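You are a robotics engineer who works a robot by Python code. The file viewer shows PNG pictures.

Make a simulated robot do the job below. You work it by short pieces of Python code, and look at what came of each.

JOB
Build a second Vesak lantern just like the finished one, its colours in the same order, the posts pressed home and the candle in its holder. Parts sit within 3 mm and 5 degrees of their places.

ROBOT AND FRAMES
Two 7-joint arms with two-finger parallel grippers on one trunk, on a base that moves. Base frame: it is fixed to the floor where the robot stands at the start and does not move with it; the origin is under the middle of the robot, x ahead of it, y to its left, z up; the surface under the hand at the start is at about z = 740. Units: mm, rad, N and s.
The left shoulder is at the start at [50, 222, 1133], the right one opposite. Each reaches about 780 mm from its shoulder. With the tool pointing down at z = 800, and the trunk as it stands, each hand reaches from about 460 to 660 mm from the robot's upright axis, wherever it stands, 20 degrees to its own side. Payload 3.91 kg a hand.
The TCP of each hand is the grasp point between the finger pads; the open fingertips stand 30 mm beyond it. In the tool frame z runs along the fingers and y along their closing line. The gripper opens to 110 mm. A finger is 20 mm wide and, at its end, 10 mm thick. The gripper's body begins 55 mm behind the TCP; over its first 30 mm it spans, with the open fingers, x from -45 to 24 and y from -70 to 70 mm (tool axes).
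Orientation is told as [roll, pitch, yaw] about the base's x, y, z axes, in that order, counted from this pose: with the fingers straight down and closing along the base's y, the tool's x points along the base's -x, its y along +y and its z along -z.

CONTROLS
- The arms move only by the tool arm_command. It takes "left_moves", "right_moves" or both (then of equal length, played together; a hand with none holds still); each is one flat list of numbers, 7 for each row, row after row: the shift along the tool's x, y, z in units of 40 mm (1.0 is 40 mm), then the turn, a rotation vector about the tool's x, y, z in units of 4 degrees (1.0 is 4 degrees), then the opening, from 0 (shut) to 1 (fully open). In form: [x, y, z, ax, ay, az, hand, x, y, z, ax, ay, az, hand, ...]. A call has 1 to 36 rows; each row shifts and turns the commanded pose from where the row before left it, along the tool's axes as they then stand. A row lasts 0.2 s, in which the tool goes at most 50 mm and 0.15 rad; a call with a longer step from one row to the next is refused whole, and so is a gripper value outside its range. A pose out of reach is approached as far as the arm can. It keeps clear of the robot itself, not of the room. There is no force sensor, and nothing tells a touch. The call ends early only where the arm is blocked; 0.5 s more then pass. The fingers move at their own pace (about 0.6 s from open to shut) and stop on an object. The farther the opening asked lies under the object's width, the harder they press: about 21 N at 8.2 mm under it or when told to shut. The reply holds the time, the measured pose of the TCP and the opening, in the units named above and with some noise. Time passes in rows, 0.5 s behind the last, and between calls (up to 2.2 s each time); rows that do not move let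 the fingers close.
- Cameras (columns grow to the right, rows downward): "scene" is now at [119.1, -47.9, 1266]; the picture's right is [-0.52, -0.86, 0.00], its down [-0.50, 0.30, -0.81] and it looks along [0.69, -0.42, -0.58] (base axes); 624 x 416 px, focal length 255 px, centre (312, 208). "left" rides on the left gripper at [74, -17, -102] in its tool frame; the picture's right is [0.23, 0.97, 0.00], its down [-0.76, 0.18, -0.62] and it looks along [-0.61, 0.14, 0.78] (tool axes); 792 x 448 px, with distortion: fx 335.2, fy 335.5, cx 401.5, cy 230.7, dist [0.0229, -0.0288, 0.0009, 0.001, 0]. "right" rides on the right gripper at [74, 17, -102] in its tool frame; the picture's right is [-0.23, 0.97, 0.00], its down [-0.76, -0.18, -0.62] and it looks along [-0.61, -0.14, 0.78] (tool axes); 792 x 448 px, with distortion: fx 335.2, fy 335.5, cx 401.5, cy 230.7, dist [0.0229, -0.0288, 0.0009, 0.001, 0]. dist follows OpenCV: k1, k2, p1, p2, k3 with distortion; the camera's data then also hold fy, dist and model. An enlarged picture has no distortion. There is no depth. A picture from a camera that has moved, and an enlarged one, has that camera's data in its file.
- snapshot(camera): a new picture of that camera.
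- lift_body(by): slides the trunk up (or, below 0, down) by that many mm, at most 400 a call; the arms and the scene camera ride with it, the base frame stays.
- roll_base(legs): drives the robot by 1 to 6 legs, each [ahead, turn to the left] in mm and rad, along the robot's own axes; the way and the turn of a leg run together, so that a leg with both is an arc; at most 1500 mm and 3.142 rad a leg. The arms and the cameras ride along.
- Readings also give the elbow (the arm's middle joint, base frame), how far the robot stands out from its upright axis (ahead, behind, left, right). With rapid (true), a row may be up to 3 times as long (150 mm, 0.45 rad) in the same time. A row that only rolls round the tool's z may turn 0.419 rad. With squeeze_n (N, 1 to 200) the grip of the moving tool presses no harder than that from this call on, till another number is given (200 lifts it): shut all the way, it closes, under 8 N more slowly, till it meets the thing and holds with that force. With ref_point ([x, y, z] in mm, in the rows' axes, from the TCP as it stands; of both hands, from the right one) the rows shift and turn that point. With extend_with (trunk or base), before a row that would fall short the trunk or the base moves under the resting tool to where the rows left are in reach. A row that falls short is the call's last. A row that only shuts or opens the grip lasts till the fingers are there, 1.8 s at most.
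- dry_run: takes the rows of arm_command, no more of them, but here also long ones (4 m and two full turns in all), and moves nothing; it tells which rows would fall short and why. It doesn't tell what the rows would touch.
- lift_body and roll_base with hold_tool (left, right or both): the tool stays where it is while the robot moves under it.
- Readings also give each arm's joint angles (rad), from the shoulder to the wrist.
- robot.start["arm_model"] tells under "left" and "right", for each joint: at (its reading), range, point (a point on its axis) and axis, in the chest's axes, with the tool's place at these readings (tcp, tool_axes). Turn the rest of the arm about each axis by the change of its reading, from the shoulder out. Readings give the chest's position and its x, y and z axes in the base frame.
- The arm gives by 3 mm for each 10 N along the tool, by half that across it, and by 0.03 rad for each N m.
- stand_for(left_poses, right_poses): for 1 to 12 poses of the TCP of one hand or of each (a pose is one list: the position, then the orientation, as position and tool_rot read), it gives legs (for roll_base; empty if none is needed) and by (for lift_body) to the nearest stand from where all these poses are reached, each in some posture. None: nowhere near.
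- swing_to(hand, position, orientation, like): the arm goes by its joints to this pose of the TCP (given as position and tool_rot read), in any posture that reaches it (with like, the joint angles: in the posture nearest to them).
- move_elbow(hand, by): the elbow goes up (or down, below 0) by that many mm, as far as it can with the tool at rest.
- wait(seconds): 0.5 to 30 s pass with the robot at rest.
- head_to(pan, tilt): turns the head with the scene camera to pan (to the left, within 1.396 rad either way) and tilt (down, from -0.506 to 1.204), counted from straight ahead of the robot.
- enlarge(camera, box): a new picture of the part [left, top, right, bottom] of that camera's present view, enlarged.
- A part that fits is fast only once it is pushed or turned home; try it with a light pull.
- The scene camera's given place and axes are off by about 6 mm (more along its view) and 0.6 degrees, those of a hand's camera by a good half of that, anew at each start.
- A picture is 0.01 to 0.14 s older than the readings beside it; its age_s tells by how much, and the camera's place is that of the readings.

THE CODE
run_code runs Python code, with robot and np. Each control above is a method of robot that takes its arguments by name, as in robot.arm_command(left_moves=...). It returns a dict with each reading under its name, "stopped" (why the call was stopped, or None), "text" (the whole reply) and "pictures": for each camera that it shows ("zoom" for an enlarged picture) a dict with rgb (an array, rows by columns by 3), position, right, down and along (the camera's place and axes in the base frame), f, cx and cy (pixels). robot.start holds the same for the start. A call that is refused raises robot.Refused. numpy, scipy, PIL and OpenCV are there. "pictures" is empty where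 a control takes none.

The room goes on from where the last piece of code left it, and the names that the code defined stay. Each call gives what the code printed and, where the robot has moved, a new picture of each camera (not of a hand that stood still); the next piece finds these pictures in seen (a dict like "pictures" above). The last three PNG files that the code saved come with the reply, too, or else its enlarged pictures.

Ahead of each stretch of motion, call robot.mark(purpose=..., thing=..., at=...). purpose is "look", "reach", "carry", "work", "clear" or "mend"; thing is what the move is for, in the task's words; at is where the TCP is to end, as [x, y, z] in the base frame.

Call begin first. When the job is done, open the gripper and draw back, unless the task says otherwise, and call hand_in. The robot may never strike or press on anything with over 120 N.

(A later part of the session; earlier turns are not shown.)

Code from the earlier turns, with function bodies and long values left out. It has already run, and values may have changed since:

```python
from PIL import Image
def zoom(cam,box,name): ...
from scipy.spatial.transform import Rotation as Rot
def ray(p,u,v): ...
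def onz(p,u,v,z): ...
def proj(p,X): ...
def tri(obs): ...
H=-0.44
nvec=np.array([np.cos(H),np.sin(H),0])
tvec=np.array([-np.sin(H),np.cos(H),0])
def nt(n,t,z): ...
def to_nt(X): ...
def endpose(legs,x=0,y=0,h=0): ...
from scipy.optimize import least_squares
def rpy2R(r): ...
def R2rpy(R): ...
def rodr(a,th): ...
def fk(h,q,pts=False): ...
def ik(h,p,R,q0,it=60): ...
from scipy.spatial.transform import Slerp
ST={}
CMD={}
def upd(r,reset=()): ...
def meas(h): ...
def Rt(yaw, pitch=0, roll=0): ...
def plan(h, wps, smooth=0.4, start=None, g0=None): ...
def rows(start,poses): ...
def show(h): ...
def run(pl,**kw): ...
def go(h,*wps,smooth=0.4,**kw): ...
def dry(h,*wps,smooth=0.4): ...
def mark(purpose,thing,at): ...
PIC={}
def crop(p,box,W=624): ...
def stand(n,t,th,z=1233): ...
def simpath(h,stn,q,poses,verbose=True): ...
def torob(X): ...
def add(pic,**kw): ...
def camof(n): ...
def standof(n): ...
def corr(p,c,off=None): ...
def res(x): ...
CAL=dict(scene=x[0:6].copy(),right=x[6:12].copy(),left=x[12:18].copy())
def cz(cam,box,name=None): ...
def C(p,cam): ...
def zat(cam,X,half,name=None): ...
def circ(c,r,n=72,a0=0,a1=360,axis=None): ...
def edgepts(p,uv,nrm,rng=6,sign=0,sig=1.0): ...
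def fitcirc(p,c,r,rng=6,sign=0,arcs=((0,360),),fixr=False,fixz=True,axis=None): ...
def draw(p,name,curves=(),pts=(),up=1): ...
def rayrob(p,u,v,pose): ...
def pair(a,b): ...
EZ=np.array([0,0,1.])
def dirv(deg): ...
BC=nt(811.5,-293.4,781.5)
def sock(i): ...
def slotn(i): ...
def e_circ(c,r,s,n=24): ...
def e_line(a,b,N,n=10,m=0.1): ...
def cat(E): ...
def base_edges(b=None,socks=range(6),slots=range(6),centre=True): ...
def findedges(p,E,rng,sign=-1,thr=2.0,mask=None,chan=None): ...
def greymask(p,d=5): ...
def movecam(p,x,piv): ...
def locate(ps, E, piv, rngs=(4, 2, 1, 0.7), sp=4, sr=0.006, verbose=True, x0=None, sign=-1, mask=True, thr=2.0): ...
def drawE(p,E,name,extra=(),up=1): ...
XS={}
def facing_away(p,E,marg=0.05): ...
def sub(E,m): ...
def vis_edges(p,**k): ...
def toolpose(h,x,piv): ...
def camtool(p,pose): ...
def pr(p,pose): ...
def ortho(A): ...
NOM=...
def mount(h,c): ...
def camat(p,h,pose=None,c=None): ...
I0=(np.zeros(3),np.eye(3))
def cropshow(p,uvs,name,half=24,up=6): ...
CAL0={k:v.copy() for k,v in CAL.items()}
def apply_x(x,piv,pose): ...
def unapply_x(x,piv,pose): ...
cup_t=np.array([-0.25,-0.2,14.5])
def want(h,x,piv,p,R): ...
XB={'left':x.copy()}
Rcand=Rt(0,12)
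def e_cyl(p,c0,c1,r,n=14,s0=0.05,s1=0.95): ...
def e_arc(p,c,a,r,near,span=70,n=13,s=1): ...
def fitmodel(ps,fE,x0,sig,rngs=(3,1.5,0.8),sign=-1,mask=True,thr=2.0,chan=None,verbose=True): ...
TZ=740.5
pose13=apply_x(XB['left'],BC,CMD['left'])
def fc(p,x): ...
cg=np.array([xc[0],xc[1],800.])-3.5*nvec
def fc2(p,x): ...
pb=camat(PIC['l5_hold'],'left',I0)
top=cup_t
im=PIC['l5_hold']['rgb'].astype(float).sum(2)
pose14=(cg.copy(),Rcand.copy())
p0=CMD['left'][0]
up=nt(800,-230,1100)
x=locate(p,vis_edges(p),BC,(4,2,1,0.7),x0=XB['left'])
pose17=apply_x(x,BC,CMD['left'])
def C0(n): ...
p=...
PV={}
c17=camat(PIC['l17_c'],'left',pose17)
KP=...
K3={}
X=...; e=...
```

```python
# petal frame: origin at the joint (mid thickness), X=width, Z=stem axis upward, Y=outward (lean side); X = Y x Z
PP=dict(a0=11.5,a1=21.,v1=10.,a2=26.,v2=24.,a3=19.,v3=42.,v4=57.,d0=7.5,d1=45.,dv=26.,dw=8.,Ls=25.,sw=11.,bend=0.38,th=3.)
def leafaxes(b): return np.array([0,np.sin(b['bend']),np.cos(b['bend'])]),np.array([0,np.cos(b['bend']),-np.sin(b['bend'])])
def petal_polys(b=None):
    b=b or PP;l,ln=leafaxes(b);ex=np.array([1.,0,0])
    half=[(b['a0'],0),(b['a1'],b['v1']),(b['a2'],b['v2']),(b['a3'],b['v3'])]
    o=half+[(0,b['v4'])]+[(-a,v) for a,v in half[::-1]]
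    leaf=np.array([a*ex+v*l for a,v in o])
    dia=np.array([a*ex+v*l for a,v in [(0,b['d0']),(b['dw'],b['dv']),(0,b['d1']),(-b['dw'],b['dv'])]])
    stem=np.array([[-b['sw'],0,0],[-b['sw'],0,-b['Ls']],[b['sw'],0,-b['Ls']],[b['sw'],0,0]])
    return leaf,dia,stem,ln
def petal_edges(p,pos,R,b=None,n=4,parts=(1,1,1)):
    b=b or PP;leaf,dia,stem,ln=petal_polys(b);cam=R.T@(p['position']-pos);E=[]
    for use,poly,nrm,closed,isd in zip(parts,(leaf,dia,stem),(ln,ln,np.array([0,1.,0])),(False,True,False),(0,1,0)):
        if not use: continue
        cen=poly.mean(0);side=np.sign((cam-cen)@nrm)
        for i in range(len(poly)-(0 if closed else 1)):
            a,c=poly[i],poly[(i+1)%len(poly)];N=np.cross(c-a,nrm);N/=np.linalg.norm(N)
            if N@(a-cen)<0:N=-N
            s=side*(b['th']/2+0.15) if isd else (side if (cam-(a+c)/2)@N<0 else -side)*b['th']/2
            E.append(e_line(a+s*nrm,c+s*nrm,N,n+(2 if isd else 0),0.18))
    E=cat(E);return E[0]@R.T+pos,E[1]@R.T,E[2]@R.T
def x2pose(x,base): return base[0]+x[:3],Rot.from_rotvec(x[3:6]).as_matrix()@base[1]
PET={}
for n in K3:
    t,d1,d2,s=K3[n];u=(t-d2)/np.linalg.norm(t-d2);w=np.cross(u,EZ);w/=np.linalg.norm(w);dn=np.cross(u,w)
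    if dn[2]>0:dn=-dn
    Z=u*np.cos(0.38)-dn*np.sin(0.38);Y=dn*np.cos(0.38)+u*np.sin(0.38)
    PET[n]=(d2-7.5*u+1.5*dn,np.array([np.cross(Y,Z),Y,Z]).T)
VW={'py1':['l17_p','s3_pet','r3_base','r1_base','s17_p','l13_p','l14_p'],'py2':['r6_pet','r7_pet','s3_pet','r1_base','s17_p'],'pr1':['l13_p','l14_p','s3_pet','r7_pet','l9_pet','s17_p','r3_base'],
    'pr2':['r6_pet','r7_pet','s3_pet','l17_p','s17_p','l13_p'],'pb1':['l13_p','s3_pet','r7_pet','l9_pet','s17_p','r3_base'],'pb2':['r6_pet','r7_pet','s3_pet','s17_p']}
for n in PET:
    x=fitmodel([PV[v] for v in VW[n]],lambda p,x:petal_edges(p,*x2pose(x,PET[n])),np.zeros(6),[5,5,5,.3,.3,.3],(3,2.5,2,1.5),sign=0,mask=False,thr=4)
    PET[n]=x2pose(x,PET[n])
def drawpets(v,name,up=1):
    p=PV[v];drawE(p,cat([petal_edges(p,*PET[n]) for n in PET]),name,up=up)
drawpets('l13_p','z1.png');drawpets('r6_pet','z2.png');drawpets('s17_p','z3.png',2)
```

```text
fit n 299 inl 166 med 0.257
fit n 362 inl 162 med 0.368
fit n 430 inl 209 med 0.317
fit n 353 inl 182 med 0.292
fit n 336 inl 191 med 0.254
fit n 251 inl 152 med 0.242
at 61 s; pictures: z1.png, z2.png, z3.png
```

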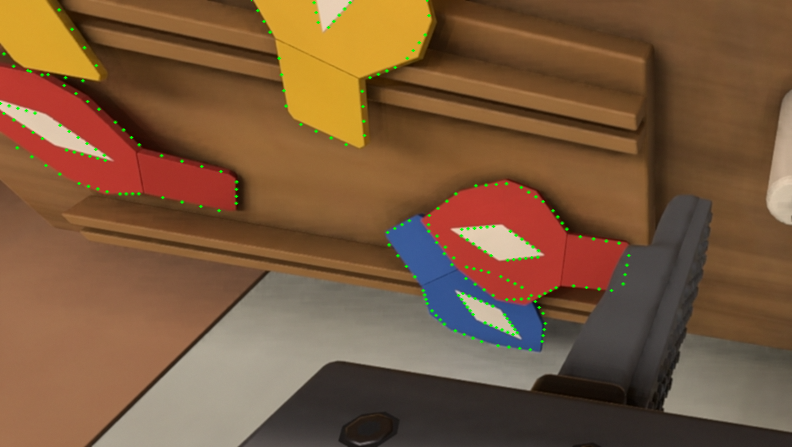

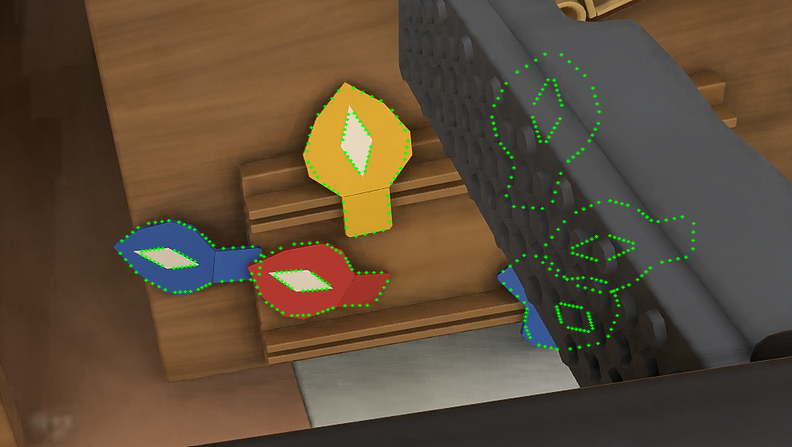

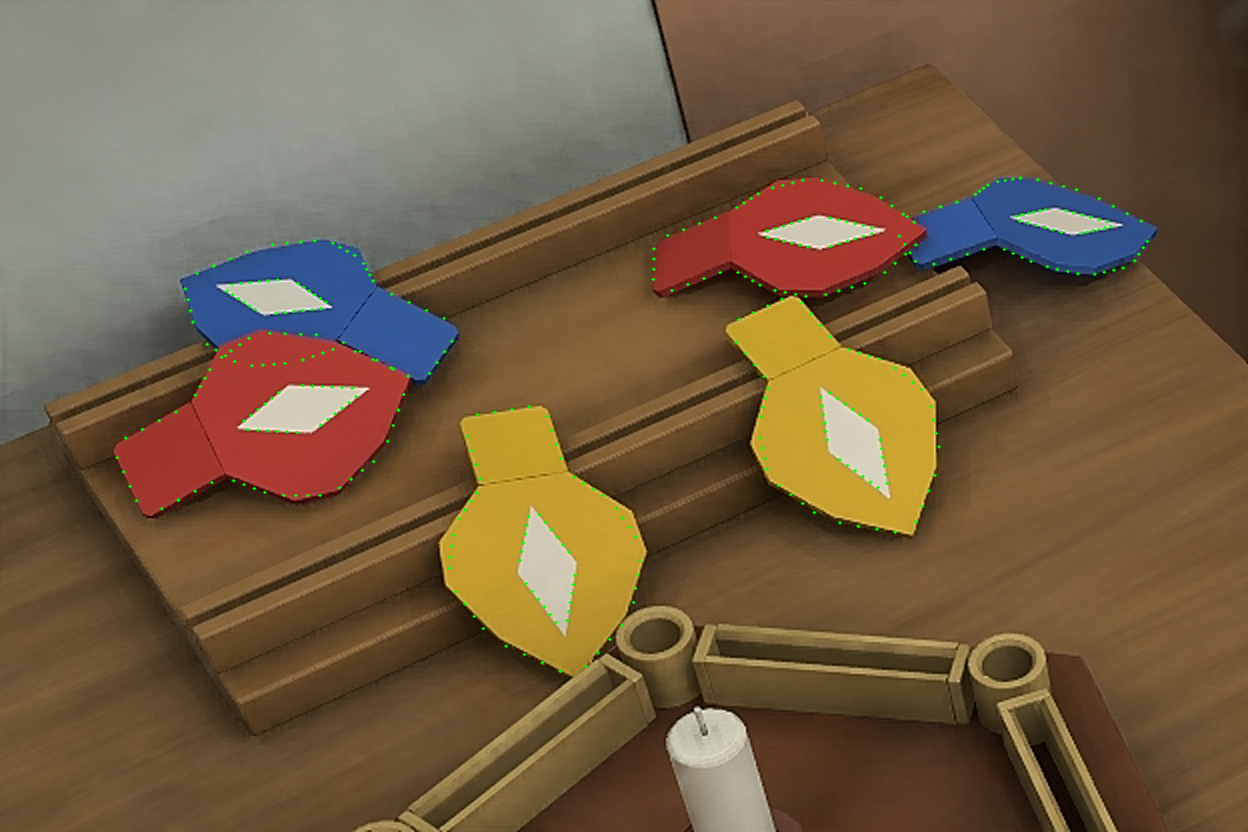

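```python
pk=list(PP.keys());pn=list(PET)
PP.update(a1=23,v1=12,v2=23.5,a2=26.5,a3=17,v3=43)
for rg in (2,1.5,1.2,1.0):
    F={}
    for n in pn:
        for v in VW[n]:
            p=PV[v];E=petal_edges(p,*PET[n]);s=p['f']/((E[0].mean(0)-p['position'])@p['along'])
            e,nn_,ok=findedges(p,E,max(2.5,rg*s),0,5);F[n,v]=(e,nn_,ok,s)
    vs=sorted({v for n in pn for v in VW[n]})
    def er(x):
        b=dict(zip(pk,x[:len(pk)]));out=[];o2=len(pk)+6*len(pn)
        for i,n in enumerate(pn):
            po=x2pose(x[len(pk)+6*i:][:6],PET[n])
            for v in VW[n]:
                e,nn_,ok,s=F[n,v];j=vs.index(v)
                out.append(((proj(PV[v],petal_edges(PV[v],*po,b)[0][ok])+s*x[o2+2*j:o2+2*j+2]-e[ok])*nn_[ok]).sum(1)/s)
        return np.concatenate(out)
    x0=np.r_[[PP[k] for k in pk],np.zeros(6*len(pn)+2*len(vs))];sg=np.r_[[3.]*(len(pk)-2),0.1,1,[3,3,3,.1,.1,.1]*len(pn),[0.6]*(2*len(vs))]
    wt=1/np.sqrt(1+(er(x0)/(rg/3))**2)
    x=least_squares(lambda x:np.r_[er(x)*wt/0.3,(x-x0)/sg],x0,x_scale=sg,max_nfev=2).x
    med=np.median(np.abs(er(x)))
    PP=dict(zip(pk,x[:len(pk)]))
    for i,n in enumerate(pn):PET[n]=x2pose(x[len(pk)+6*i:][:6],PET[n])
    print(round(med,3),{k:round(float(v),2) for k,v in PP.items()})
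def petinfo(n,po=None):
    pos,R=po or PET[n];leaf,dia,stem,ln=petal_polys();L=leaf@R.T+pos;S=stem@R.T+pos;u=R[:,2];w=R[:,0]
    print(n,'joint',to_nt(pos),'tip',to_nt(L[4]),'wide',to_nt(L[2]),to_nt(L[6]),'stem end',to_nt(S[1]),to_nt(S[2]),'bearing %.0f stem pitch %.0f roll %.0f'%(np.degrees(np.arctan2(u@tvec,u@nvec)),np.degrees(np.arcsin(u[2])),np.degrees(np.arcsin(w[2]))))
for n in pn:petinfo(n)
for nm,obs in dict(frontrail_L_front=[('l13_p',(638,128)),('s17_p',(99,318))],frontrail_L_back=[('l13_p',(638,153)),('s17_p',(90,306))],floorFL=[('l13_p',(651,46)),('s17_p',(122,350)),('s3_pet',(131,290))],backrail_R_front=[('s17_p',(409,57)),('s3_pet',(456,116)),('l13_p',(64,214))],backrail_L_front=[('s17_p',(31,216)),('s3_pet',(106,152))],frontrail_R_front=[('s17_p',(492,141)),('s3_pet',(504,218)),('r6_pet',(247,211))]).items():
    X,e=tri([(PV[v],*uv) for v,uv in obs]);print(nm,to_nt(X),e)
print('table right edge',to_nt(onz(PV['s17_p'],465,32,740.5)),to_nt(onz(PV['s17_p'],620,186,740.5)))
```

```text
0.151 {'a0': 11.79, 'a1': 25.14, 'v1': 13.53, 'a2': 27.33, 'v2': 24.76, 'a3': 16.96, 'v3': 42.95, 'v4': 57.83, 'd0': 7.88, 'd1': 46.23, 'dv': 26.14, 'dw': 8.07, 'Ls': 25.25, 'sw': 11.61, 'bend': 0.4, 'th': 1.71}
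0.132 {'a0': 11.66, 'a1': 25.84, 'v1': 14.29, 'a2': 27.1, 'v2': 25.84, 'a3': 16.95, 'v3': 43.1, 'v4': 58.22, 'd0': 8.06, 'd1': 46.57, 'dv': 26.32, 'dw': 8.09, 'Ls': 25.26, 'sw': 11.76, 'bend': 0.41, 'th': 1.44}
0.121 {'a0': 11.67, 'a1': 25.98, 'v1': 14.41, 'a2': 26.98, 'v2': 26.19, 'a3': 16.99, 'v3': 43.1, 'v4': 58.27, 'd0': 8.05, 'd1': 46.57, 'dv': 26.31, 'dw': 8.1, 'Ls': 25.36, 'sw': 11.83, 'bend': 0.42, 'th': 1.16}
0.112 {'a0': 11.78, 'a1': 26.04, 'v1': 14.33, 'a2': 26.97, 'v2': 26.2, 'a3': 16.99, 'v3': 43.05, 'v4': 58.19, 'd0': 7.95, 'd1': 46.44, 'dv': 26.21, 'dw': 8.11, 'Ls': 25.54, 'sw': 11.88, 'bend': 0.42, 'th': 0.9}
py2 joint [ 989.2 -397.8  769.1] tip [ 938.4 -399.7  740.8] wide [ 965.4 -371.7  756.2] [ 967.2 -425.6  756.4] stem end [1015.  -408.8  771.4] [1014.2 -385.1  771.3] bearing -178 stem pitch -5 roll -0
py1 joint [ 989.5 -312.   770.3] tip [ 941.5 -297.4  740.8] wide [ 973.4 -279.3  761. ] [ 962.4 -331.6  753.1] stem end [1011.8 -329.2  771.5] [1016.7 -306.2  775. ] bearing 167 stem pitch -7 roll 8
pr1 joint [1059.8 -247.5  767.5] tip [1056.1 -305.5  763.8] wide [1033.4 -271.3  755.3] [1082.9 -275.9  776.3] stem end [1076.3 -224.9  764. ] [1054.5 -223.   754.7] bearing -103 stem pitch 19 roll -23
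pr2 joint [1060.4 -408.5  763.2] tip [1034.7 -460.5  758.9] wide [1024.6 -420.   760.9] [1073.  -443.9  761.6] stem end [1081.8 -392.3  754.7] [1060.5 -381.7  754.4] bearing -117 stem pitch 20 roll -1
pb1 joint [1082.3 -302.5  770.3] tip [1127.9 -266.2  769.6] wide [1119.6 -307.2  770.6] [1086.  -265.   769.2] stem end [1056.8 -308.   759.8] [1071.6 -326.6  760.4] bearing 39 stem pitch 23 roll 1
pb2 joint [1031.7 -477.8  756.3] tip [1022.6 -531.4  735.7] wide [1001.  -497.7  747.9] [1054.2 -506.2  746.2] stem end [1047.4 -454.5  754.5] [1024.  -450.8  755.3] bearing -99 stem pitch 3 roll 2
frontrail_L_front [ 993.3 -217.3  761.4] [0.0, 0.0]
frontrail_L_back [1000.9 -216.5  764.8] [0.1, 0.1]
floorFL [ 967.2 -216.3  757.5] [2.5, 2.6, 0.5]
backrail_R_front [1093.5 -455.3  766.8] [1.3, 1.9, 2.5]
backrail_L_front [1086.3 -215.3  767.2] [0.1, 0.1]
frontrail_R_front [ 992.8 -457.8  766.4] [1.2, 1.7, 2.5]
table right edge [1133.7 -512.7  740.5] [ 944.6 -513.5  740.5]
at 61 s; pictures: none, as the robot has not moved
```

```python
PP.update(th=2.5,bend=0.425,a0=11.8,sw=11.8)
for n in pn:
    x=fitmodel([PV[v] for v in VW[n]],lambda p,x:petal_edges(p,*x2pose(x,PET[n])),np.zeros(6),[3,3,3,.1,.1,.1],(1.5,1),sign=0,mask=False,thr=4,verbose=False)
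    PET[n]=x2pose(x,PET[n]);petinfo(n)
def simpath(h,stn,q,poses,obst=()):
    c,Rc=stn;p0,R0_=fk(h,q)
    for nm,p,R in poses:
        p1=Rc.T@(p-c);R1=Rc.T@R
        sl=Slerp([0,1],Rot.from_matrix([R0_,R1]))
        for s in np.linspace(0,1,10)[1:]:
            q,e=ik(h,p0+(p1-p0)*s,sl(s).as_matrix(),q)
        p0,R0_=p1,R1
        _,_,P,A=fk(h,q,True);P=P@Rc.T+c
        pts=np.vstack([np.linspace(P[1],P[3],12),np.linspace(P[3],P[5],12)])
        cl=[round(min(np.hypot(max(0,np.hypot(to_nt(x)[0]-o[0],to_nt(x)[1]-o[1])-o[2]),max(0,x[2]-o[3])) for x in pts)) for o in obst]
        print('%-10s err %5.1f elbow'%(nm,e),to_nt(P[3]).round(),'wrist',to_nt(P[5]).round(),'clear',cl,np.round(q,2).tolist())
    return q
for zs_ in (1228,1130):
  print(zs_)
  q=simpath('left',stand(296,-288,-84,zs_),np.array(ST['left_joint angles']),[('py2',nt(963,-398,786),Rt(2,15)),('drop',nt(675,-465,778),Rt(90,-7)),('py1',nt(963,-305,786),Rt(-13,15)),('drop',nt(760,-465,778),Rt(90,-7)),('pr1',nt(1055,-235,786),Rt(-103,0,15)),('drop',nt(845,-440,778),Rt(-90,17)),('pb1',nt(1092,-295,796),Rt(39,15)),('drop',nt(930,-465,778),Rt(-90,15))])
```

```text
py2 joint [ 990.3 -398.2  767.8] tip [ 939.3 -399.9  739.8] wide [ 966.4 -372.   755.4] [ 968.4 -425.9  755.1] stem end [1016.2 -409.1  769.7] [1015.3 -385.5  769.9] bearing -178 stem pitch -4 roll 0
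py1 joint [ 990.4 -312.2  769.3] tip [ 942.2 -297.5  740.2] wide [ 974.3 -279.5  760.2] [ 963.2 -331.7  752.3] stem end [1012.8 -329.3  770.2] [1017.6 -306.5  773.7] bearing 167 stem pitch -6 roll 8
pr1 joint [1061.2 -247.7  766.3] tip [1056.7 -305.6  762.8] wide [1034.2 -271.2  754.7] [1084.1 -276.3  774.7] stem end [1077.9 -225.4  762.3] [1056.1 -223.1  753.5] bearing -104 stem pitch 19 roll -22
pr2 joint [1061.5 -408.9  762. ] tip [1035.3 -460.7  757.8] wide [1025.6 -420.   760.1] [1073.8 -444.4  760.1] stem end [1082.8 -392.8  753.1] [1061.8 -382.2  753.1] bearing -117 stem pitch 20 roll -0
pb1 joint [1083.5 -302.4  769.2] tip [1129.2 -266.4  767.6] wide [1120.8 -307.3  769.2] [1087.4 -265.   767.8] stem end [1057.9 -307.9  758.9] [1072.5 -326.4  759.6] bearing 39 stem pitch 23 roll 1
pb2 joint [1032.8 -478.2  755.8] tip [1023.2 -531.5  734.6] wide [1001.9 -498.1  747.9] [1055.1 -506.3  744.5] stem end [1048.3 -454.8  753.8] [1025.  -451.2  755.3] bearing -99 stem pitch 3 roll 4
1228
py2        err   0.0 elbow [ 819. -284. 1216.] wrist [ 914. -400.  970.] clear [] [0.94, 1.61, -2.04, 1.38, 1.41, -0.44, 1.53]
drop       err  96.5 elbow [ 819. -324. 1203.] wrist [ 774. -437.  942.] clear [] [1.38, 1.46, -2.55, 1.78, 1.75, -0.25, 2.98]
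py1        err   0.0 elbow [ 812. -245. 1235.] wrist [ 915. -294.  970.] clear [] [1.03, 1.74, -2.34, 1.42, 1.63, -0.14, 1.01]
drop       err  19.6 elbow [ 799. -417. 1268.] wrist [ 769. -432.  982.] clear [] [-1.13, 2.06, -0.3, 1.92, 2.84, 0.19, 2.23]
pr1        err 197.5 elbow [ 682. -152. 1036.] wrist [ 896. -175.  843.] clear [] [2.43, 2.55, -2.55, 0.8, 2.84, -0.02, 2.98]
drop       err 318.2 elbow [ 694. -266.  989.] wrist [ 848. -200.  754.] clear [] [2.95, 2.55, -2.55, 0.05, 2.59, -0.86, 2.98]
pb1        err  62.0 elbow [ 793. -416. 1156.] wrist [ 994. -298.  986.] clear [] [1.18, 1.02, 2.55, 1.02, 1.61, 0.62, 2.98]
drop       err   0.0 elbow [ 751. -498. 1173.] wrist [ 930. -416.  962.] clear [] [1.39, 0.74, 2.53, 1.25, 1.71, 0.89, 0.84]
1130
py2        err   0.0 elbow [ 801. -213. 1159.] wrist [ 914. -400.  970.] clear [] [1.11, 1.9, -1.86, 1.63, 1.37, -0.76, 1.4]
drop       err  46.3 elbow [ 681. -141.  947.] wrist [ 718. -426.  970.] clear [] [2.37, 2.55, -2.55, 2.3, 0.9, -1.56, 2.98]
py1        err   0.0 elbow [ 725. -103. 1075.] wrist [ 915. -294.  970.] clear [] [1.8, 2.35, -2.12, 1.66, 1.18, -1.01, 0.72]
drop       err   0.0 elbow [ 698. -161.  945.] wrist [ 760. -442.  967.] clear [] [2.44, 2.48, -2.52, 2.14, 0.89, -1.57, 2.98]
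pr1        err 265.4 elbow [ 694. -237.  899.] wrist [909. -94. 769.] clear [] [2.95, 2.55, -0.84, 0.57, 0.7, -0.91, 2.98]
drop       err 356.3 elbow [ 675.  -78. 1032.] wrist [ 732. -332.  909.] clear [] [1.92, 2.55, -2.55, 2.18, 2.84, 0.78, 2.98]
pb1        err 182.1 elbow [ 792. -243. 1024.] wrist [1060. -193.  931.] clear [] [2.89, 1.92, 0.74, 0.05, 1.48, 0.95, 2.98]
drop       err 198.4 elbow [ 795. -280. 1015.] wrist [1063. -229.  920.] clear [] [2.95, 1.92, 2.55, 0.05, -0.29, 1.48, 1.29]
at 61 s; pictures: none, as the robot has not moved
```

```python
for zs_ in (1228,1130):
  print(zs_)
  q=simpath('left',stand(296,-288,-84,zs_),np.array(ST['left_joint angles']),[('via',nt(900,-400,950),Rt(-100,0)),('py2',nt(963,-398,786),Rt(-178,-15)),('drop',nt(675,-465,778),Rt(-90,7)),('py1',nt(963,-305,786),Rt(-193,-15)),('drop',nt(760,-465,778),Rt(-90,7)),('pr1',nt(1055,-235,786),Rt(-103,0,15)),('drop',nt(845,-440,778),Rt(-90,0)),('pb1',nt(1092,-295,796),Rt(39,15)),('drop',nt(930,-465,778),Rt(-90,15))])
print(to_nt(Rt(-103,0,15)[:,2]*100))
```

```text
1228
via        err   0.0 elbow [ 780. -171. 1269.] wrist [ 900. -400. 1140.] clear [] [1.21, 2.06, -1.7, 1.79, 1.65, -1.1, -0.58]
py2        err   0.0 elbow [ 819. -283. 1216.] wrist [ 914. -400.  970.] clear [] [1.06, 1.61, -2.15, 1.38, 1.41, -0.44, -1.61]
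drop       err   0.0 elbow [ 818. -327. 1190.] wrist [ 675. -442.  967.] clear [] [1.05, 1.43, -2.16, 2.09, 0.57, -0.67, 1.09]
py1        err   0.0 elbow [ 816. -264. 1239.] wrist [ 915. -294.  970.] clear [] [0.65, 1.7, -2.05, 1.42, 1.81, -0.07, -2.23]
drop       err   0.0 elbow [ 819. -296. 1208.] wrist [ 760. -442.  967.] clear [] [0.76, 1.56, -1.81, 1.89, 0.94, -0.5, 0.6]
pr1        err  38.1 elbow [ 813. -246. 1227.] wrist [ 985. -245.  996.] clear [] [1.14, 1.72, -2.55, 1.08, 2.84, -0.3, -1.77]
drop       err   0.0 elbow [ 819. -291. 1214.] wrist [ 845. -440.  968.] clear [] [0.76, 1.58, -1.78, 1.62, 1.51, -0.55, -0.04]
pb1        err   0.0 elbow [ 795. -320. 1106.] wrist [1054. -326.  980.] clear [] [0.31, 1.2, -1.84, 0.17, 2.84, -0.86, 0.84]
drop       err   0.0 elbow [ 819. -300. 1202.] wrist [ 930. -416.  962.] clear [] [0.72, 1.53, -1.81, 1.25, 2.5, -0.38, -1.05]
1130
via        err   0.0 elbow [ 765. -146. 1168.] wrist [ 900. -400. 1140.] clear [] [1.33, 2.15, -1.44, 1.84, 1.68, -1.47, -0.59]
py2        err   0.0 elbow [ 799. -205. 1149.] wrist [ 914. -400.  970.] clear [] [1.25, 1.91, -1.94, 1.62, 1.33, -0.81, -1.76]
drop       err   0.0 elbow [ 812. -242. 1124.] wrist [ 675. -442.  967.] clear [] [1.42, 1.76, -2.21, 2.37, 0.87, -0.94, 0.72]
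py1        err   0.0 elbow [ 775. -168. 1188.] wrist [ 915. -294.  970.] clear [] [1.05, 2.09, -2.0, 1.66, 1.54, -0.49, -2.27]
drop       err   0.0 elbow [ 805. -220. 1146.] wrist [ 760. -442.  967.] clear [] [1.22, 1.86, -1.95, 2.14, 1.17, -0.81, 0.31]
pr1        err   0.0 elbow [ 776. -158. 1129.] wrist [1007. -224.  970.] clear [] [1.48, 2.07, -2.22, 1.11, 1.94, -0.69, -1.41]
drop       err   0.0 elbow [ 806. -226. 1158.] wrist [ 845. -440.  968.] clear [] [1.06, 1.85, -1.79, 1.86, 1.5, -0.86, -0.09]
pb1        err   0.0 elbow [ 816. -261. 1130.] wrist [1054. -326.  980.] clear [] [1.13, 1.7, -2.09, 0.82, 2.08, -0.85, 1.18]
drop       err   0.0 elbow [ 806. -222. 1136.] wrist [ 930. -416.  962.] clear [] [1.34, 1.84, -2.01, 1.52, 1.88, -0.69, -0.62]
[ 25.2  -5.8 -96.6]
at 61 s; pictures: none, as the robot has not moved
```

```python
mark('reach','yellow petal',nt(963,-398,786))
r=upd(robot.roll_base(legs=[[90,0],[125,-0.237]]),('left','right'));print(r['stopped'])
x,y,h=ST['robot x, y, heading'];print(to_nt([x,y,0]),np.degrees(h-H),to_nt(ST['chest position']));show('left')
PIC['r18']=zoom('right',[440,0,792,290],'z1.png')
```

```text
stopped in leg 1: the robot was blocked (the scanner: something stands in the base's way); the commanded pose is now the measured one
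[ 270.3 -159.1    0. ] -70.24462568303893 [ 269.3 -156.7 1227.9]
left t 65.5 ntz [ 829.8 -307.7 1100.8] err(ntz) [0. 0. 0.] rot err deg [0.0, 0.0, 0.0] w 32.8 elbow [ 774.9  -27.8 1235.6] chest z 1227.9 q [1.34, 1.632, -1.143, 1.85, 1.639, -1.752, 0.756] stopped stopped in leg 1: the robot was blocked (the scanner: something stands in the base's way); the commanded pose is now the measured one
at 65 s; pictures: scene, right, left, z1.png
```

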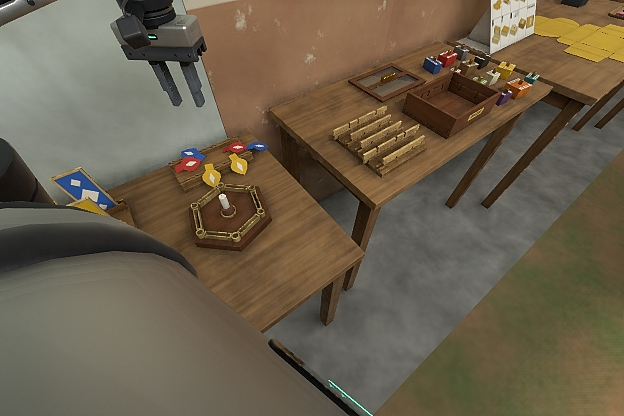

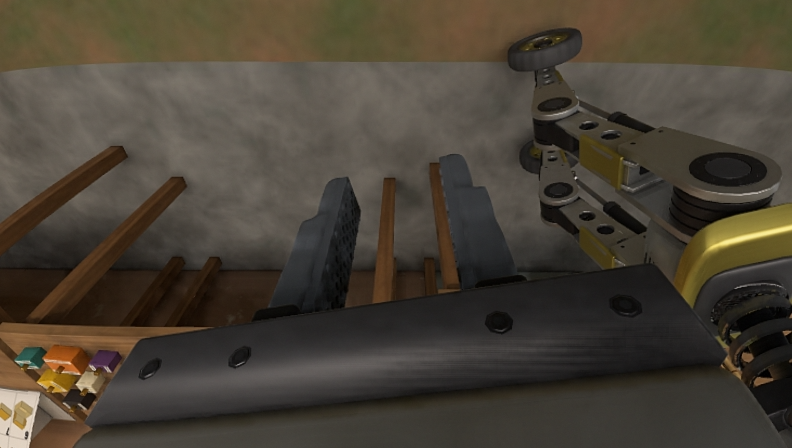

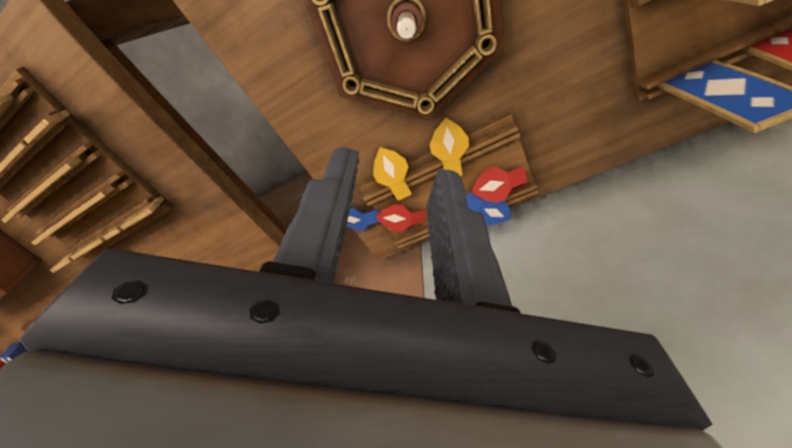

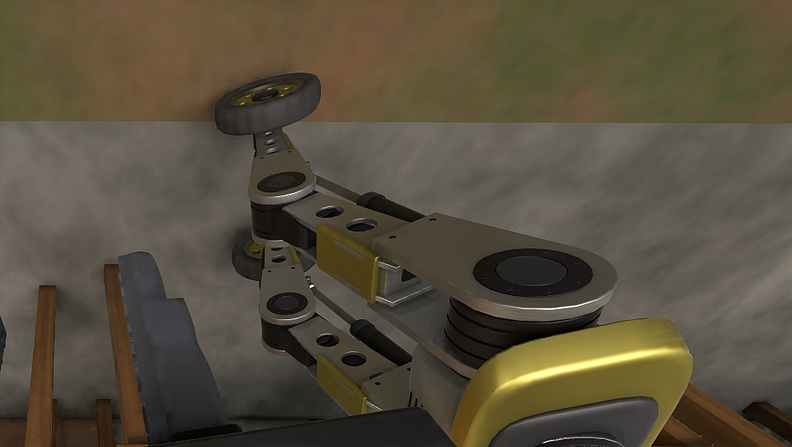

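```python
r=upd(robot.roll_base(legs=[[0,-0.10],[135,-0.16]]),('left','right'));print(r['stopped'])
x,y,h=ST['robot x, y, heading'];print(to_nt([x,y,0]),np.degrees(h-H),to_nt(ST['chest position']));show('left')
```

```text
stopped in leg 2: the robot was blocked (the scanner: something stands in the base's way); the commanded pose is now the measured one
[ 292.2 -269.9    0. ] -84.33938744325718 [ 289.7 -272.  1228.5]
left t 71.8 ntz [ 798.1 -553.9 1101.2] err(ntz) [0. 0. 0.] rot err deg [0.0, 0.0, 0.0] w 32.8 elbow [ 813.2 -270.6 1238.2] chest z 1228.5 q [1.339, 1.632, -1.143, 1.85, 1.639, -1.752, 0.757] stopped stopped in leg 2: the robot was blocked (the scanner: something stands in the base's way); the commanded pose is now the measured one
at 72 s; pictures: scene, right, left
```

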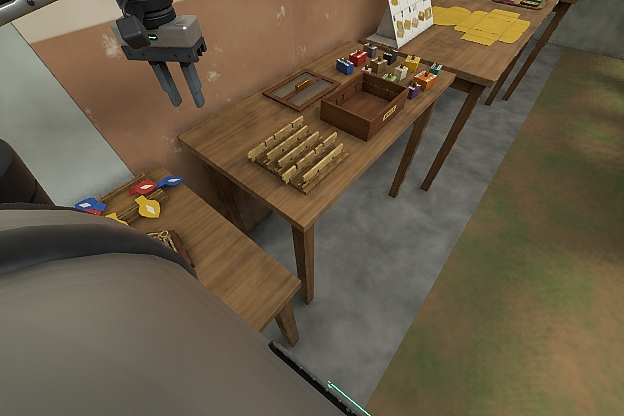

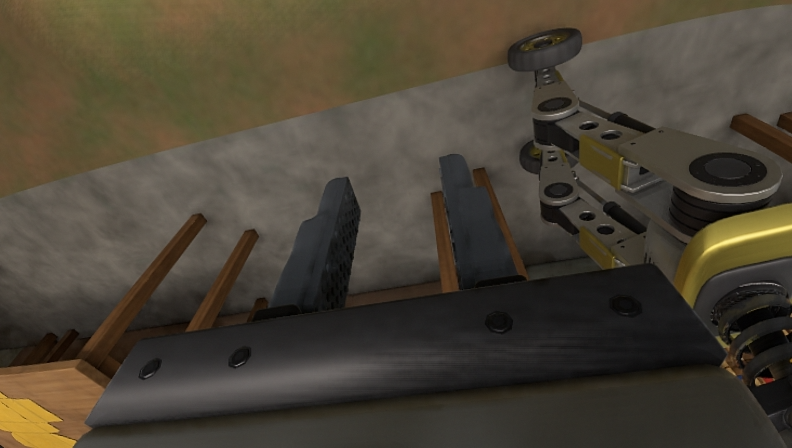

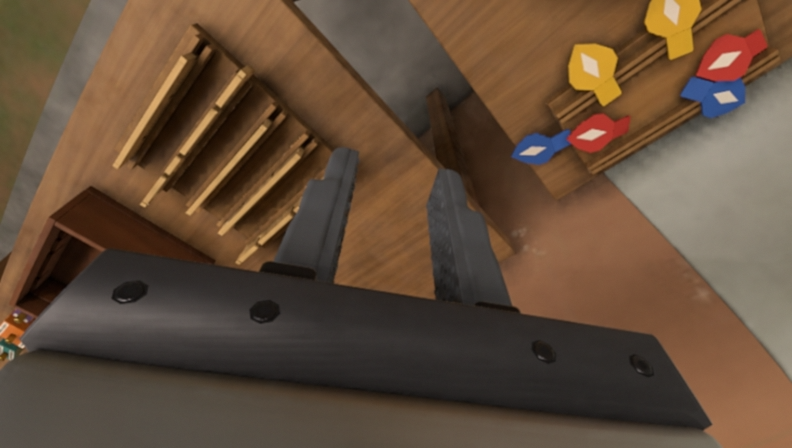

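```python
def pets_edges(p,names_,parts=(1,1,1)): return cat([petal_edges(p,*PET[n],parts=parts) for n in names_])
PIC['l19_p']=zoom('left',[490,0,792,200],'z1.png')
p=camat(PIC['l19_p'],'left');PC=nt(1020,-380,760)
x=locate(p,pets_edges(p,['py2','pr2','pb2','pr1','py1']),PC,(8,6,4,2,1),sign=0,mask=False,sr=0.003,x0=np.r_[XB['left'][:3],0,0,0])
drawE(movecam(p,x,PC),pets_edges(p,pn),'z1.png')
def Rpet(po,lean,s=-1,roll=None):
    # lean (deg): gripper leans toward the tip side by this much from the vertical; s=-1 camera on the stem side
    w=po[1][:,0].copy()
    if roll is not None:
        wh=np.array([w[0],w[1],0]);wh/=np.linalg.norm(wh);w=wh*np.cos(np.radians(roll))+EZ*np.sin(np.radians(roll))
    dn=-EZ-w*(-EZ@w);dn/=np.linalg.norm(dn);tipd=np.cross(w,dn)
    if tipd@po[1][:,2]<0:tipd=-tipd
    a=np.radians(lean);z=dn*np.cos(a)-tipd*np.sin(a);xx=s*(tipd*np.cos(a)+dn*np.sin(a))
    return np.array([xx,np.cross(z,xx),z]).T
def tips(P,R,w):
    return np.array([P+R@[sx*10,sy*(w/2+k),30] for sy in (-1,1) for k in (0,10) for sx in (-1,1)])
def leafpt(po,v): return po[0]+po[1]@(v*leafaxes(PP)[0])
def grasp_at(P0,R,w,zmin):
    # finger centre line through P0, lowest fingertip corner at zmin
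    P=P0-R[:,2]*30;return P+R[:,2]*(tips(P,R,w)[:,2].min()-zmin)/(-R[2,2])
Rg=Rpet(PET['py2'],12);Pg=grasp_at(leafpt(PET['py2'],20),Rg,64,753)
print(to_nt(Pg),[to_nt(t).round(1).tolist() for t in tips(Pg,Rg,64)])
XP=x.copy()
```

```text
locate n 336 inl 243 med 0.169 shift [1.13, -3.1, -2.26] rot [0.26, 0.27, -0.08]
[ 967.2 -399.1  784.7] [[962.5, -367.1, 753.4], [982.0, -366.4, 757.6], [962.1, -357.1, 753.5], [981.7, -356.4, 757.6], [964.8, -431.1, 753.1], [984.4, -430.4, 757.2], [965.2, -441.1, 753.0], [984.7, -440.4, 757.2]]
at 72 s; pictures: z1.png
```

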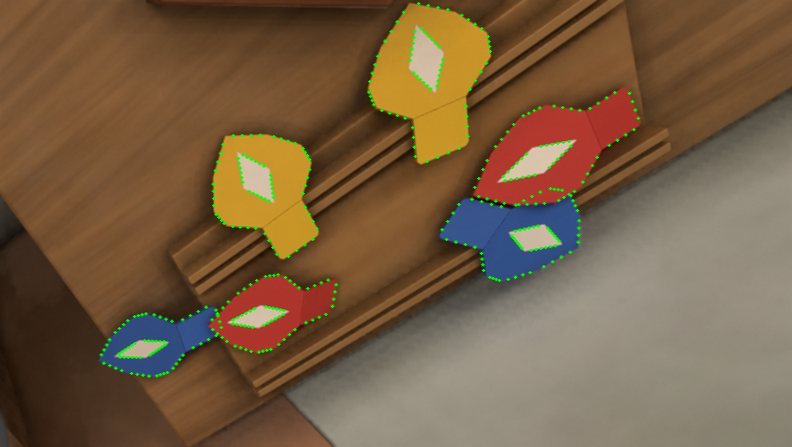

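```python
mark('reach','yellow petal',Pg)
r=upd(robot.lift_body(by=-100),('left','right'));print(r['stopped']);show('left')
XP[3:]=0
Pc,Rc=unapply_x(XP,PC,(Pg,Rg))
w=[dict(p=Pc+[0,0,130],R=Rc,g=0.6,w=0.7),dict(p=Pc+[0,0,55],v=150)]
d=dry('left',*w,dict(p=Pc))
if 'every row' in d['text']:
    r=go('left',*w)
    PIC['l20']=zat('left',leafpt(PET['py2'],10),200)
    p=camat(PIC['l20'],'left');PC2=leafpt(PET['py2'],20)
    x=locate(p,pets_edges(p,['py2','py1']),PC2,(6,4,2,1),sign=0,mask=True,sr=0.004,x0=XP)
    drawE(movecam(p,x,PC2),pets_edges(p,pn),'z1.png',[tips(Pg,Rg,64)])
```

```text
None
left t 73.6 ntz [ 797.7 -553.8 1001.9] err(ntz) [0. 0. 0.] rot err deg [0.0, 0.0, 0.0] w 32.8 elbow [ 811.9 -273.1 1138.4] chest z 1129.0 q [1.34, 1.632, -1.143, 1.85, 1.639, -1.754, 0.757] stopped None
dry 22 every row is in reach
left t 78.1 ntz [ 965.9 -395.1  841.9] err(ntz) [-0.2  0.9 -0. ] rot err deg [0.07, 0.08, 0.14] w 65.8 elbow [ 791.5 -179.  1160.8] chest z 1126.2 q [1.203, 1.958, -1.707, 1.609, 1.48, -1.016, -1.913] stopped None
locate n 114 inl 99 med 0.102 shift [5.78, -3.75, -3.06] rot [0.28, 0.15, 0.29]
at 78 s; pictures: scene, right, left, z1.png
```

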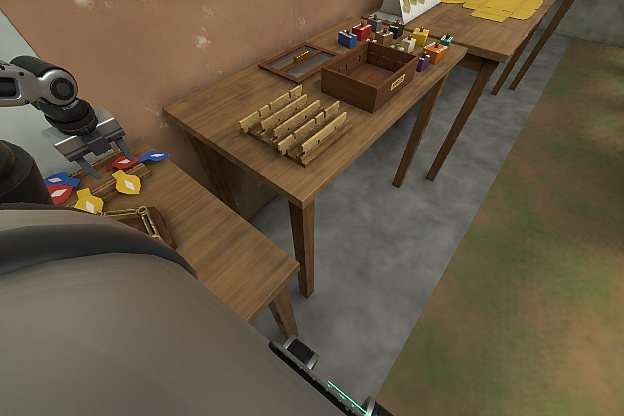

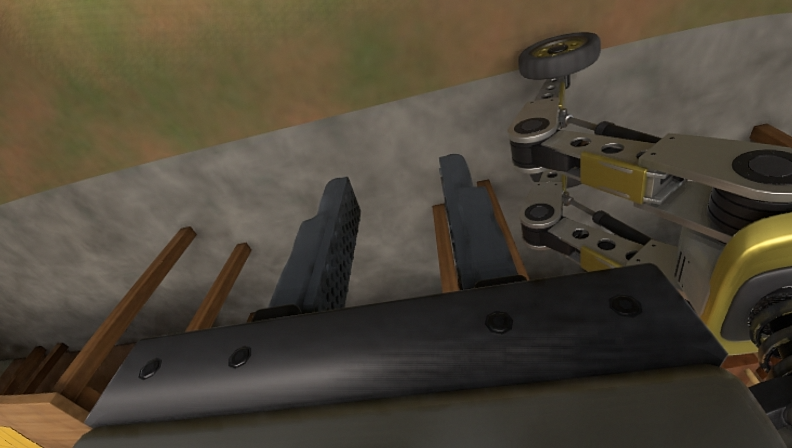

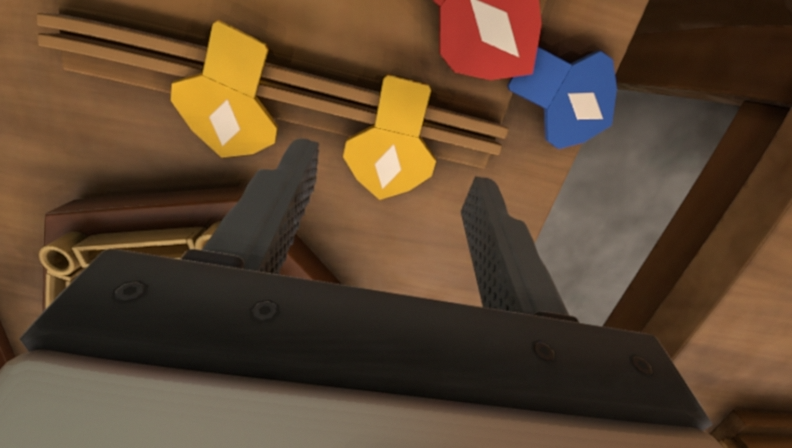

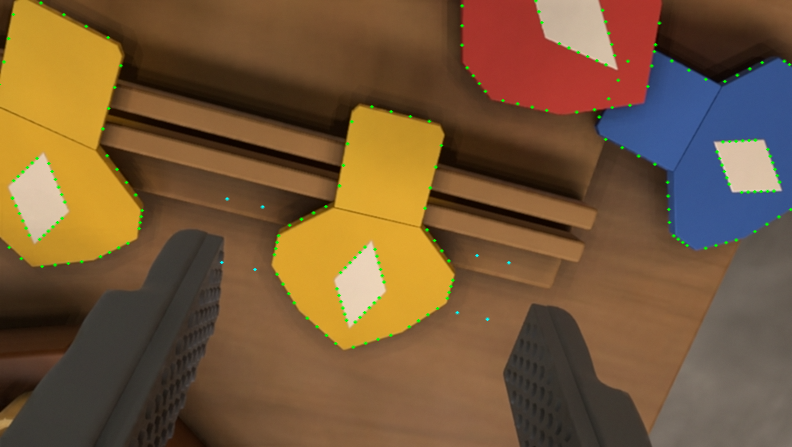

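```python
pt_=camat(PIC['l20'],'left',I0)
def onplane(p,u,v,P,N):
    o,d=ray(p,u,v);return o+d*((np.array(P)-o)@N)/(d@N)
Image.fromarray(cropshow(PIC['l20'],[(532,305),(504,372),(223,237),(222,270)],'',half=30,up=5)).save('z1.png')
for uv in [(532,305),(504,372),(509,447),(560,390)]:print(onplane(pt_,*uv,[0,33.9,0],np.array([0,1.,0])))
pt_=camat(PIC['l17_p'],'left',I0)
for uv in [(536,74),(503,170),(520,400),(563,400)]:print(onplane(pt_,*uv,[0,17.4,0],np.array([0,1.,0])))
pt_=camat(PIC['r7_base'],'right',I0)
for uv in [(268,127),(314,243),(283,440),(214,440)]:print(onplane(pt_,*uv,[0,-20.35,0],np.array([0,1.,0])))
```

```text
[ 8.2 33.9 28.6]
[-10.5  33.9  28.7]
[-15.8  33.9   7.5]
[ 7.9 33.9 -2.7]
[ 8.7 17.4 28.3]
[-11.   17.4  28.9]
[-13.4  17.4 -22.3]
[  0.7  17.4 -34.3]
[  9.2 -20.4  29.3]
[-10.3 -20.4  30.4]
[-11.1 -20.4  -7.7]
[  4.2 -20.4 -22.7]
at 78 s; pictures: z1.png
```

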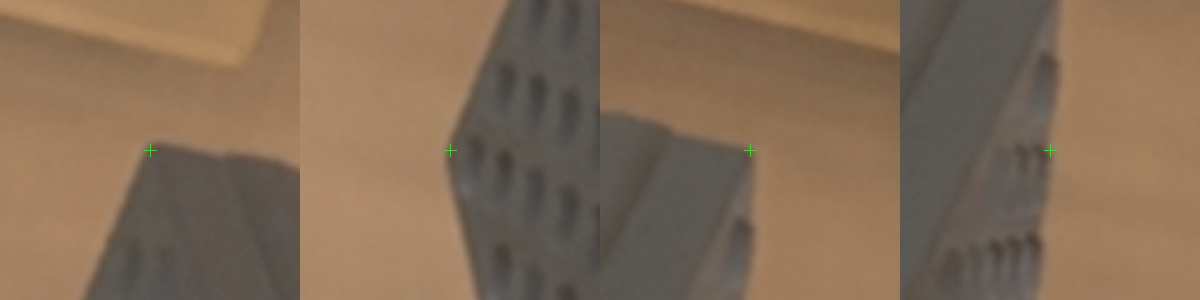

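```python
CAL['left'][:3]+=NOM['left'][1].T@np.array([1.1,0,1.4]);CAL['right'][:3]+=NOM['right'][1].T@np.array([0.5,0,0.2])
p=camat(PIC['l20'],'left')
x=locate(p,pets_edges(p,['py2','py1']),PC2,(3,2,1),sign=0,mask=True,sr=0.004,x0=x)
XP=x.copy();Pc,Rc=unapply_x(x,PC2,(Pg,Rg))
r=go('left',dict(p=Pc+[0,0,22],R=Rc,v=100),dict(p=Pc,v=50))
PIC['l21']=zat('left',Pc+Rc[:,2]*25,160)
p=camat(PIC['l21'],'left',(Pg,Rg))
x=fitmodel(p,lambda p,x:petal_edges(p,*x2pose(x,PET['py2'])),np.zeros(6),[2,2,2,.01,.01,.01],(3,2,1),sign=0,thr=4);print(to_nt(x[:3]),np.degrees(x[3:]))
drawE(p,petal_edges(p,*x2pose(x,PET['py2'])),'z1.png',[tips(Pg,Rg,66)])
```

```text
locate n 112 inl 96 med 0.107 shift [4.42, -3.82, -1.93] rot [0.28, 0.15, 0.29]
left t 79.6 ntz [ 963.1 -396.2  786.3] err(ntz) [ 0.4 -1.1 -0.2] rot err deg [-0.03, -0.06, -0.01] w 65.8 elbow [ 796.1 -205.7 1149.3] chest z 1126.2 q [1.161, 1.864, -1.857, 1.55, 1.471, -0.822, -1.859] stopped None
fit n 62 inl 58 med 0.062
[0.4 0.6 0.6] [-0.5  0.   0.2]
at 80 s; pictures: scene, left, z1.png
```

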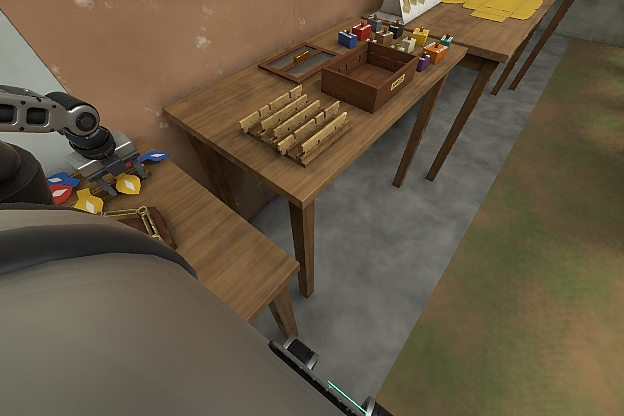

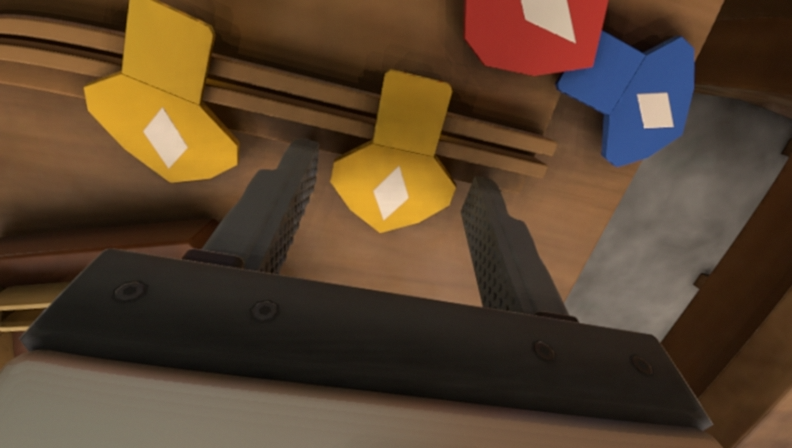

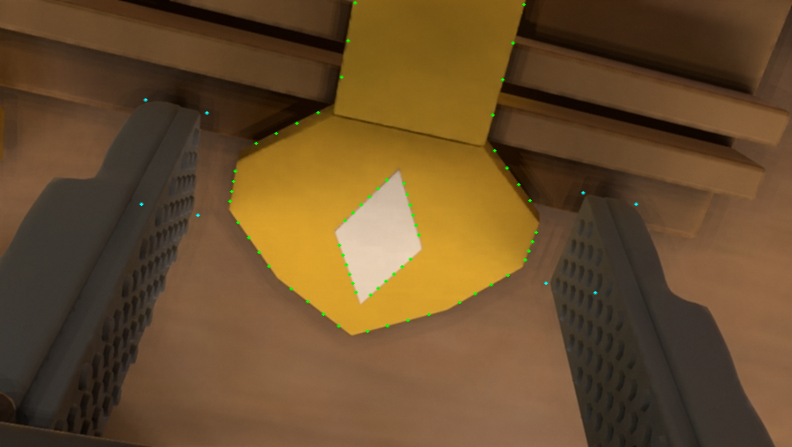

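```python
def rel(pose,po): return pose[1].T@(po[0]-pose[0]),pose[1].T@po[1]
def comp(pose,r): return pose[0]+pose[1]@r[0],pose[1]@r[1]
def inv(r): return -r[1].T@r[0],r[1].T
def inhand(h,r0,half=170,name=None,rngs=(5,3,2,1),sig=(3,3,3,.1,.1,.1)):
    pz=zat(h,comp(meas(h),(r0[0]+r0[1]@[0,3,12],r0[1]))[0],half);p=camat(pz,h,I0)
    x=fitmodel(p,lambda p,x:petal_edges(p,*x2pose(x,r0)),np.zeros(6),sig,rngs,sign=0,thr=4)
    r1=x2pose(x,r0);print('in hand moved',np.round(x[:3],2).tolist(),np.round(np.degrees(x[3:]),1).tolist())
    if name:drawE(p,petal_edges(p,*r1),name)
    return r1
def flatpose(n,t,bear,z0=TZ):
    # petal lying bent side up; (n,t) is the joint
    a=np.arctan2(PP['Ls']*np.sin(PP['bend']),PP['v4']+PP['Ls']*np.cos(PP['bend']));up=PP['bend']-a
    d=dirv(bear);Z=d*np.cos(up)+EZ*np.sin(up);Y=d*np.sin(up)-EZ*np.cos(up)
    return nt(n,t,z0+PP['v4']*np.sin(a)+PP['th']/2),np.array([np.cross(Y,Z),Y,Z]).T
hand_r=rel((Pg,Rg),x2pose(x,PET['py2']))
r=go('left',dict(g=0,T=0.1),smooth=0,squeeze_n=10)
drop=flatpose(690,-445,-105);Pd,Rd=comp(drop,inv(hand_r));print('drop tips',tips(Pd,Rd,53)[:,2].round(1))
Pc2,Rc2=unapply_x(np.r_[XP[:3],0,0,0],PC2,(Pd,Rd))
mark('carry','yellow petal',Pc2)
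w=[dict(p=Pc+[0,0,50],v=90)]
dry('left',*w,dict(p=Pc2+[0,0,80],R=Rc2),dict(p=Pc2))
r=go('left',*w)
hand_r=inhand('left',hand_r,name='z1.png')
```

```text
left t 80.9 ntz [ 963.1 -396.1  786.3] err(ntz) [ 0.4 -1.  -0.2] rot err deg [-0.03, -0.06, -0.01] w 53.1 elbow [ 796.1 -205.7 1149.3] chest z 1126.2 q [1.161, 1.864, -1.857, 1.55, 1.471, -0.822, -1.859] stopped None
drop tips [745.2 741.8 745.2 741.9 744.8 741.5 744.7 741.4]
dry 17 every row is in reach
left t 82.4 ntz [ 962.1 -393.6  836.4] err(ntz) [-0.6  1.5 -0.1] rot err deg [-0.03, -0.06, -0.01] w 52.9 elbow [ 785.3 -179.2 1158.2] chest z 1126.0 q [1.197, 1.965, -1.719, 1.63, 1.468, -0.991, -1.902] stopped None
fit n 62 inl 61 med 0.082
in hand moved [0.15, 0.04, -1.01] [-0.4, 0.4, -0.1]
at 82 s; pictures: scene, left, z1.png
```

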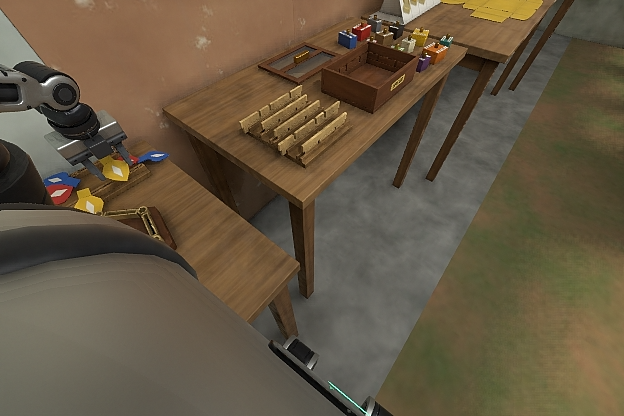

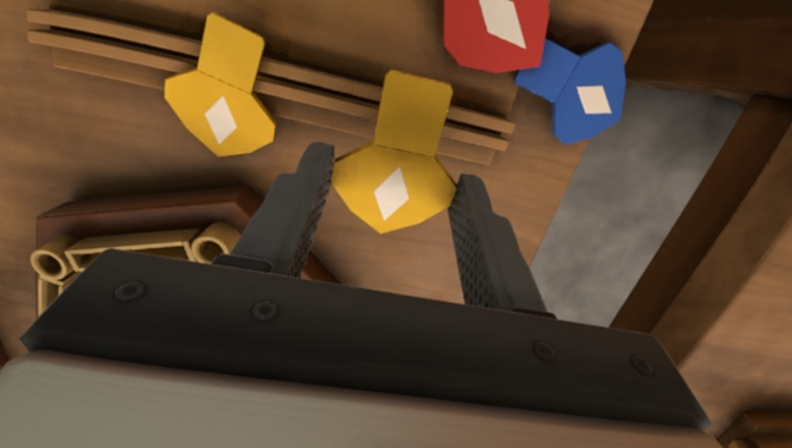

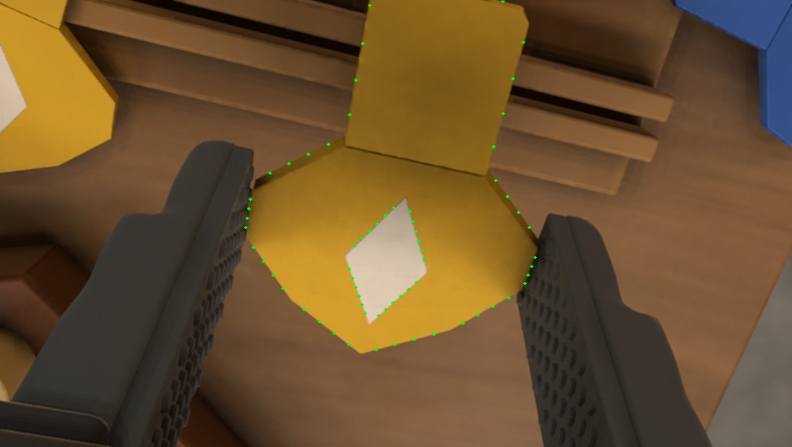

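```python
SPOT=[677,762,847,932]
def laydown(name,i,hand_r,via=None,gopen=0.58):
    drop=flatpose(SPOT[i],-448,-105);Pd,Rd=comp(drop,inv(hand_r));zm=tips(Pd,Rd,53)[:,2].min()
    Pd=Pd+EZ*max(0.3,TZ+0.8-zm);print('lowest tip',round(zm,1))
    Pc2,Rc2=unapply_x(np.r_[XP[:3],0,0,0],PC2,(Pd,Rd))
    mark('carry',name,Pc2)
    w=(via or [])+[dict(p=Pc2+[0,0,65],R=Rc2),dict(p=Pc2+[0,0,14],v=120),dict(p=Pc2,v=35)]
    d=dry('left',*w)
    if 'every row' not in d['text']: return None
    r=go('left',*w)
    return drop
drop=laydown('yellow petal',0,hand_r)
hr2=inhand('left',hand_r,name='z1.png')
```

```text
lowest tip 740.3
dry 17 every row is in reach
left t 86.0 ntz [ 668.5 -458.9  773.4] err(ntz) [-0.6  1.1 -1.6] rot err deg [0.13, 0.02, -0.19] w 52.9 elbow [ 806.2 -233.3 1128.9] chest z 1127.6 q [1.183, 1.747, -1.991, 2.334, 0.927, -0.808, 0.421] stopped None
fit n 61 inl 53 med 0.095
in hand moved [-0.12, -0.17, -0.49] [-0.7, 0.6, 0.2]
at 86 s; pictures: scene, left, z1.png
```

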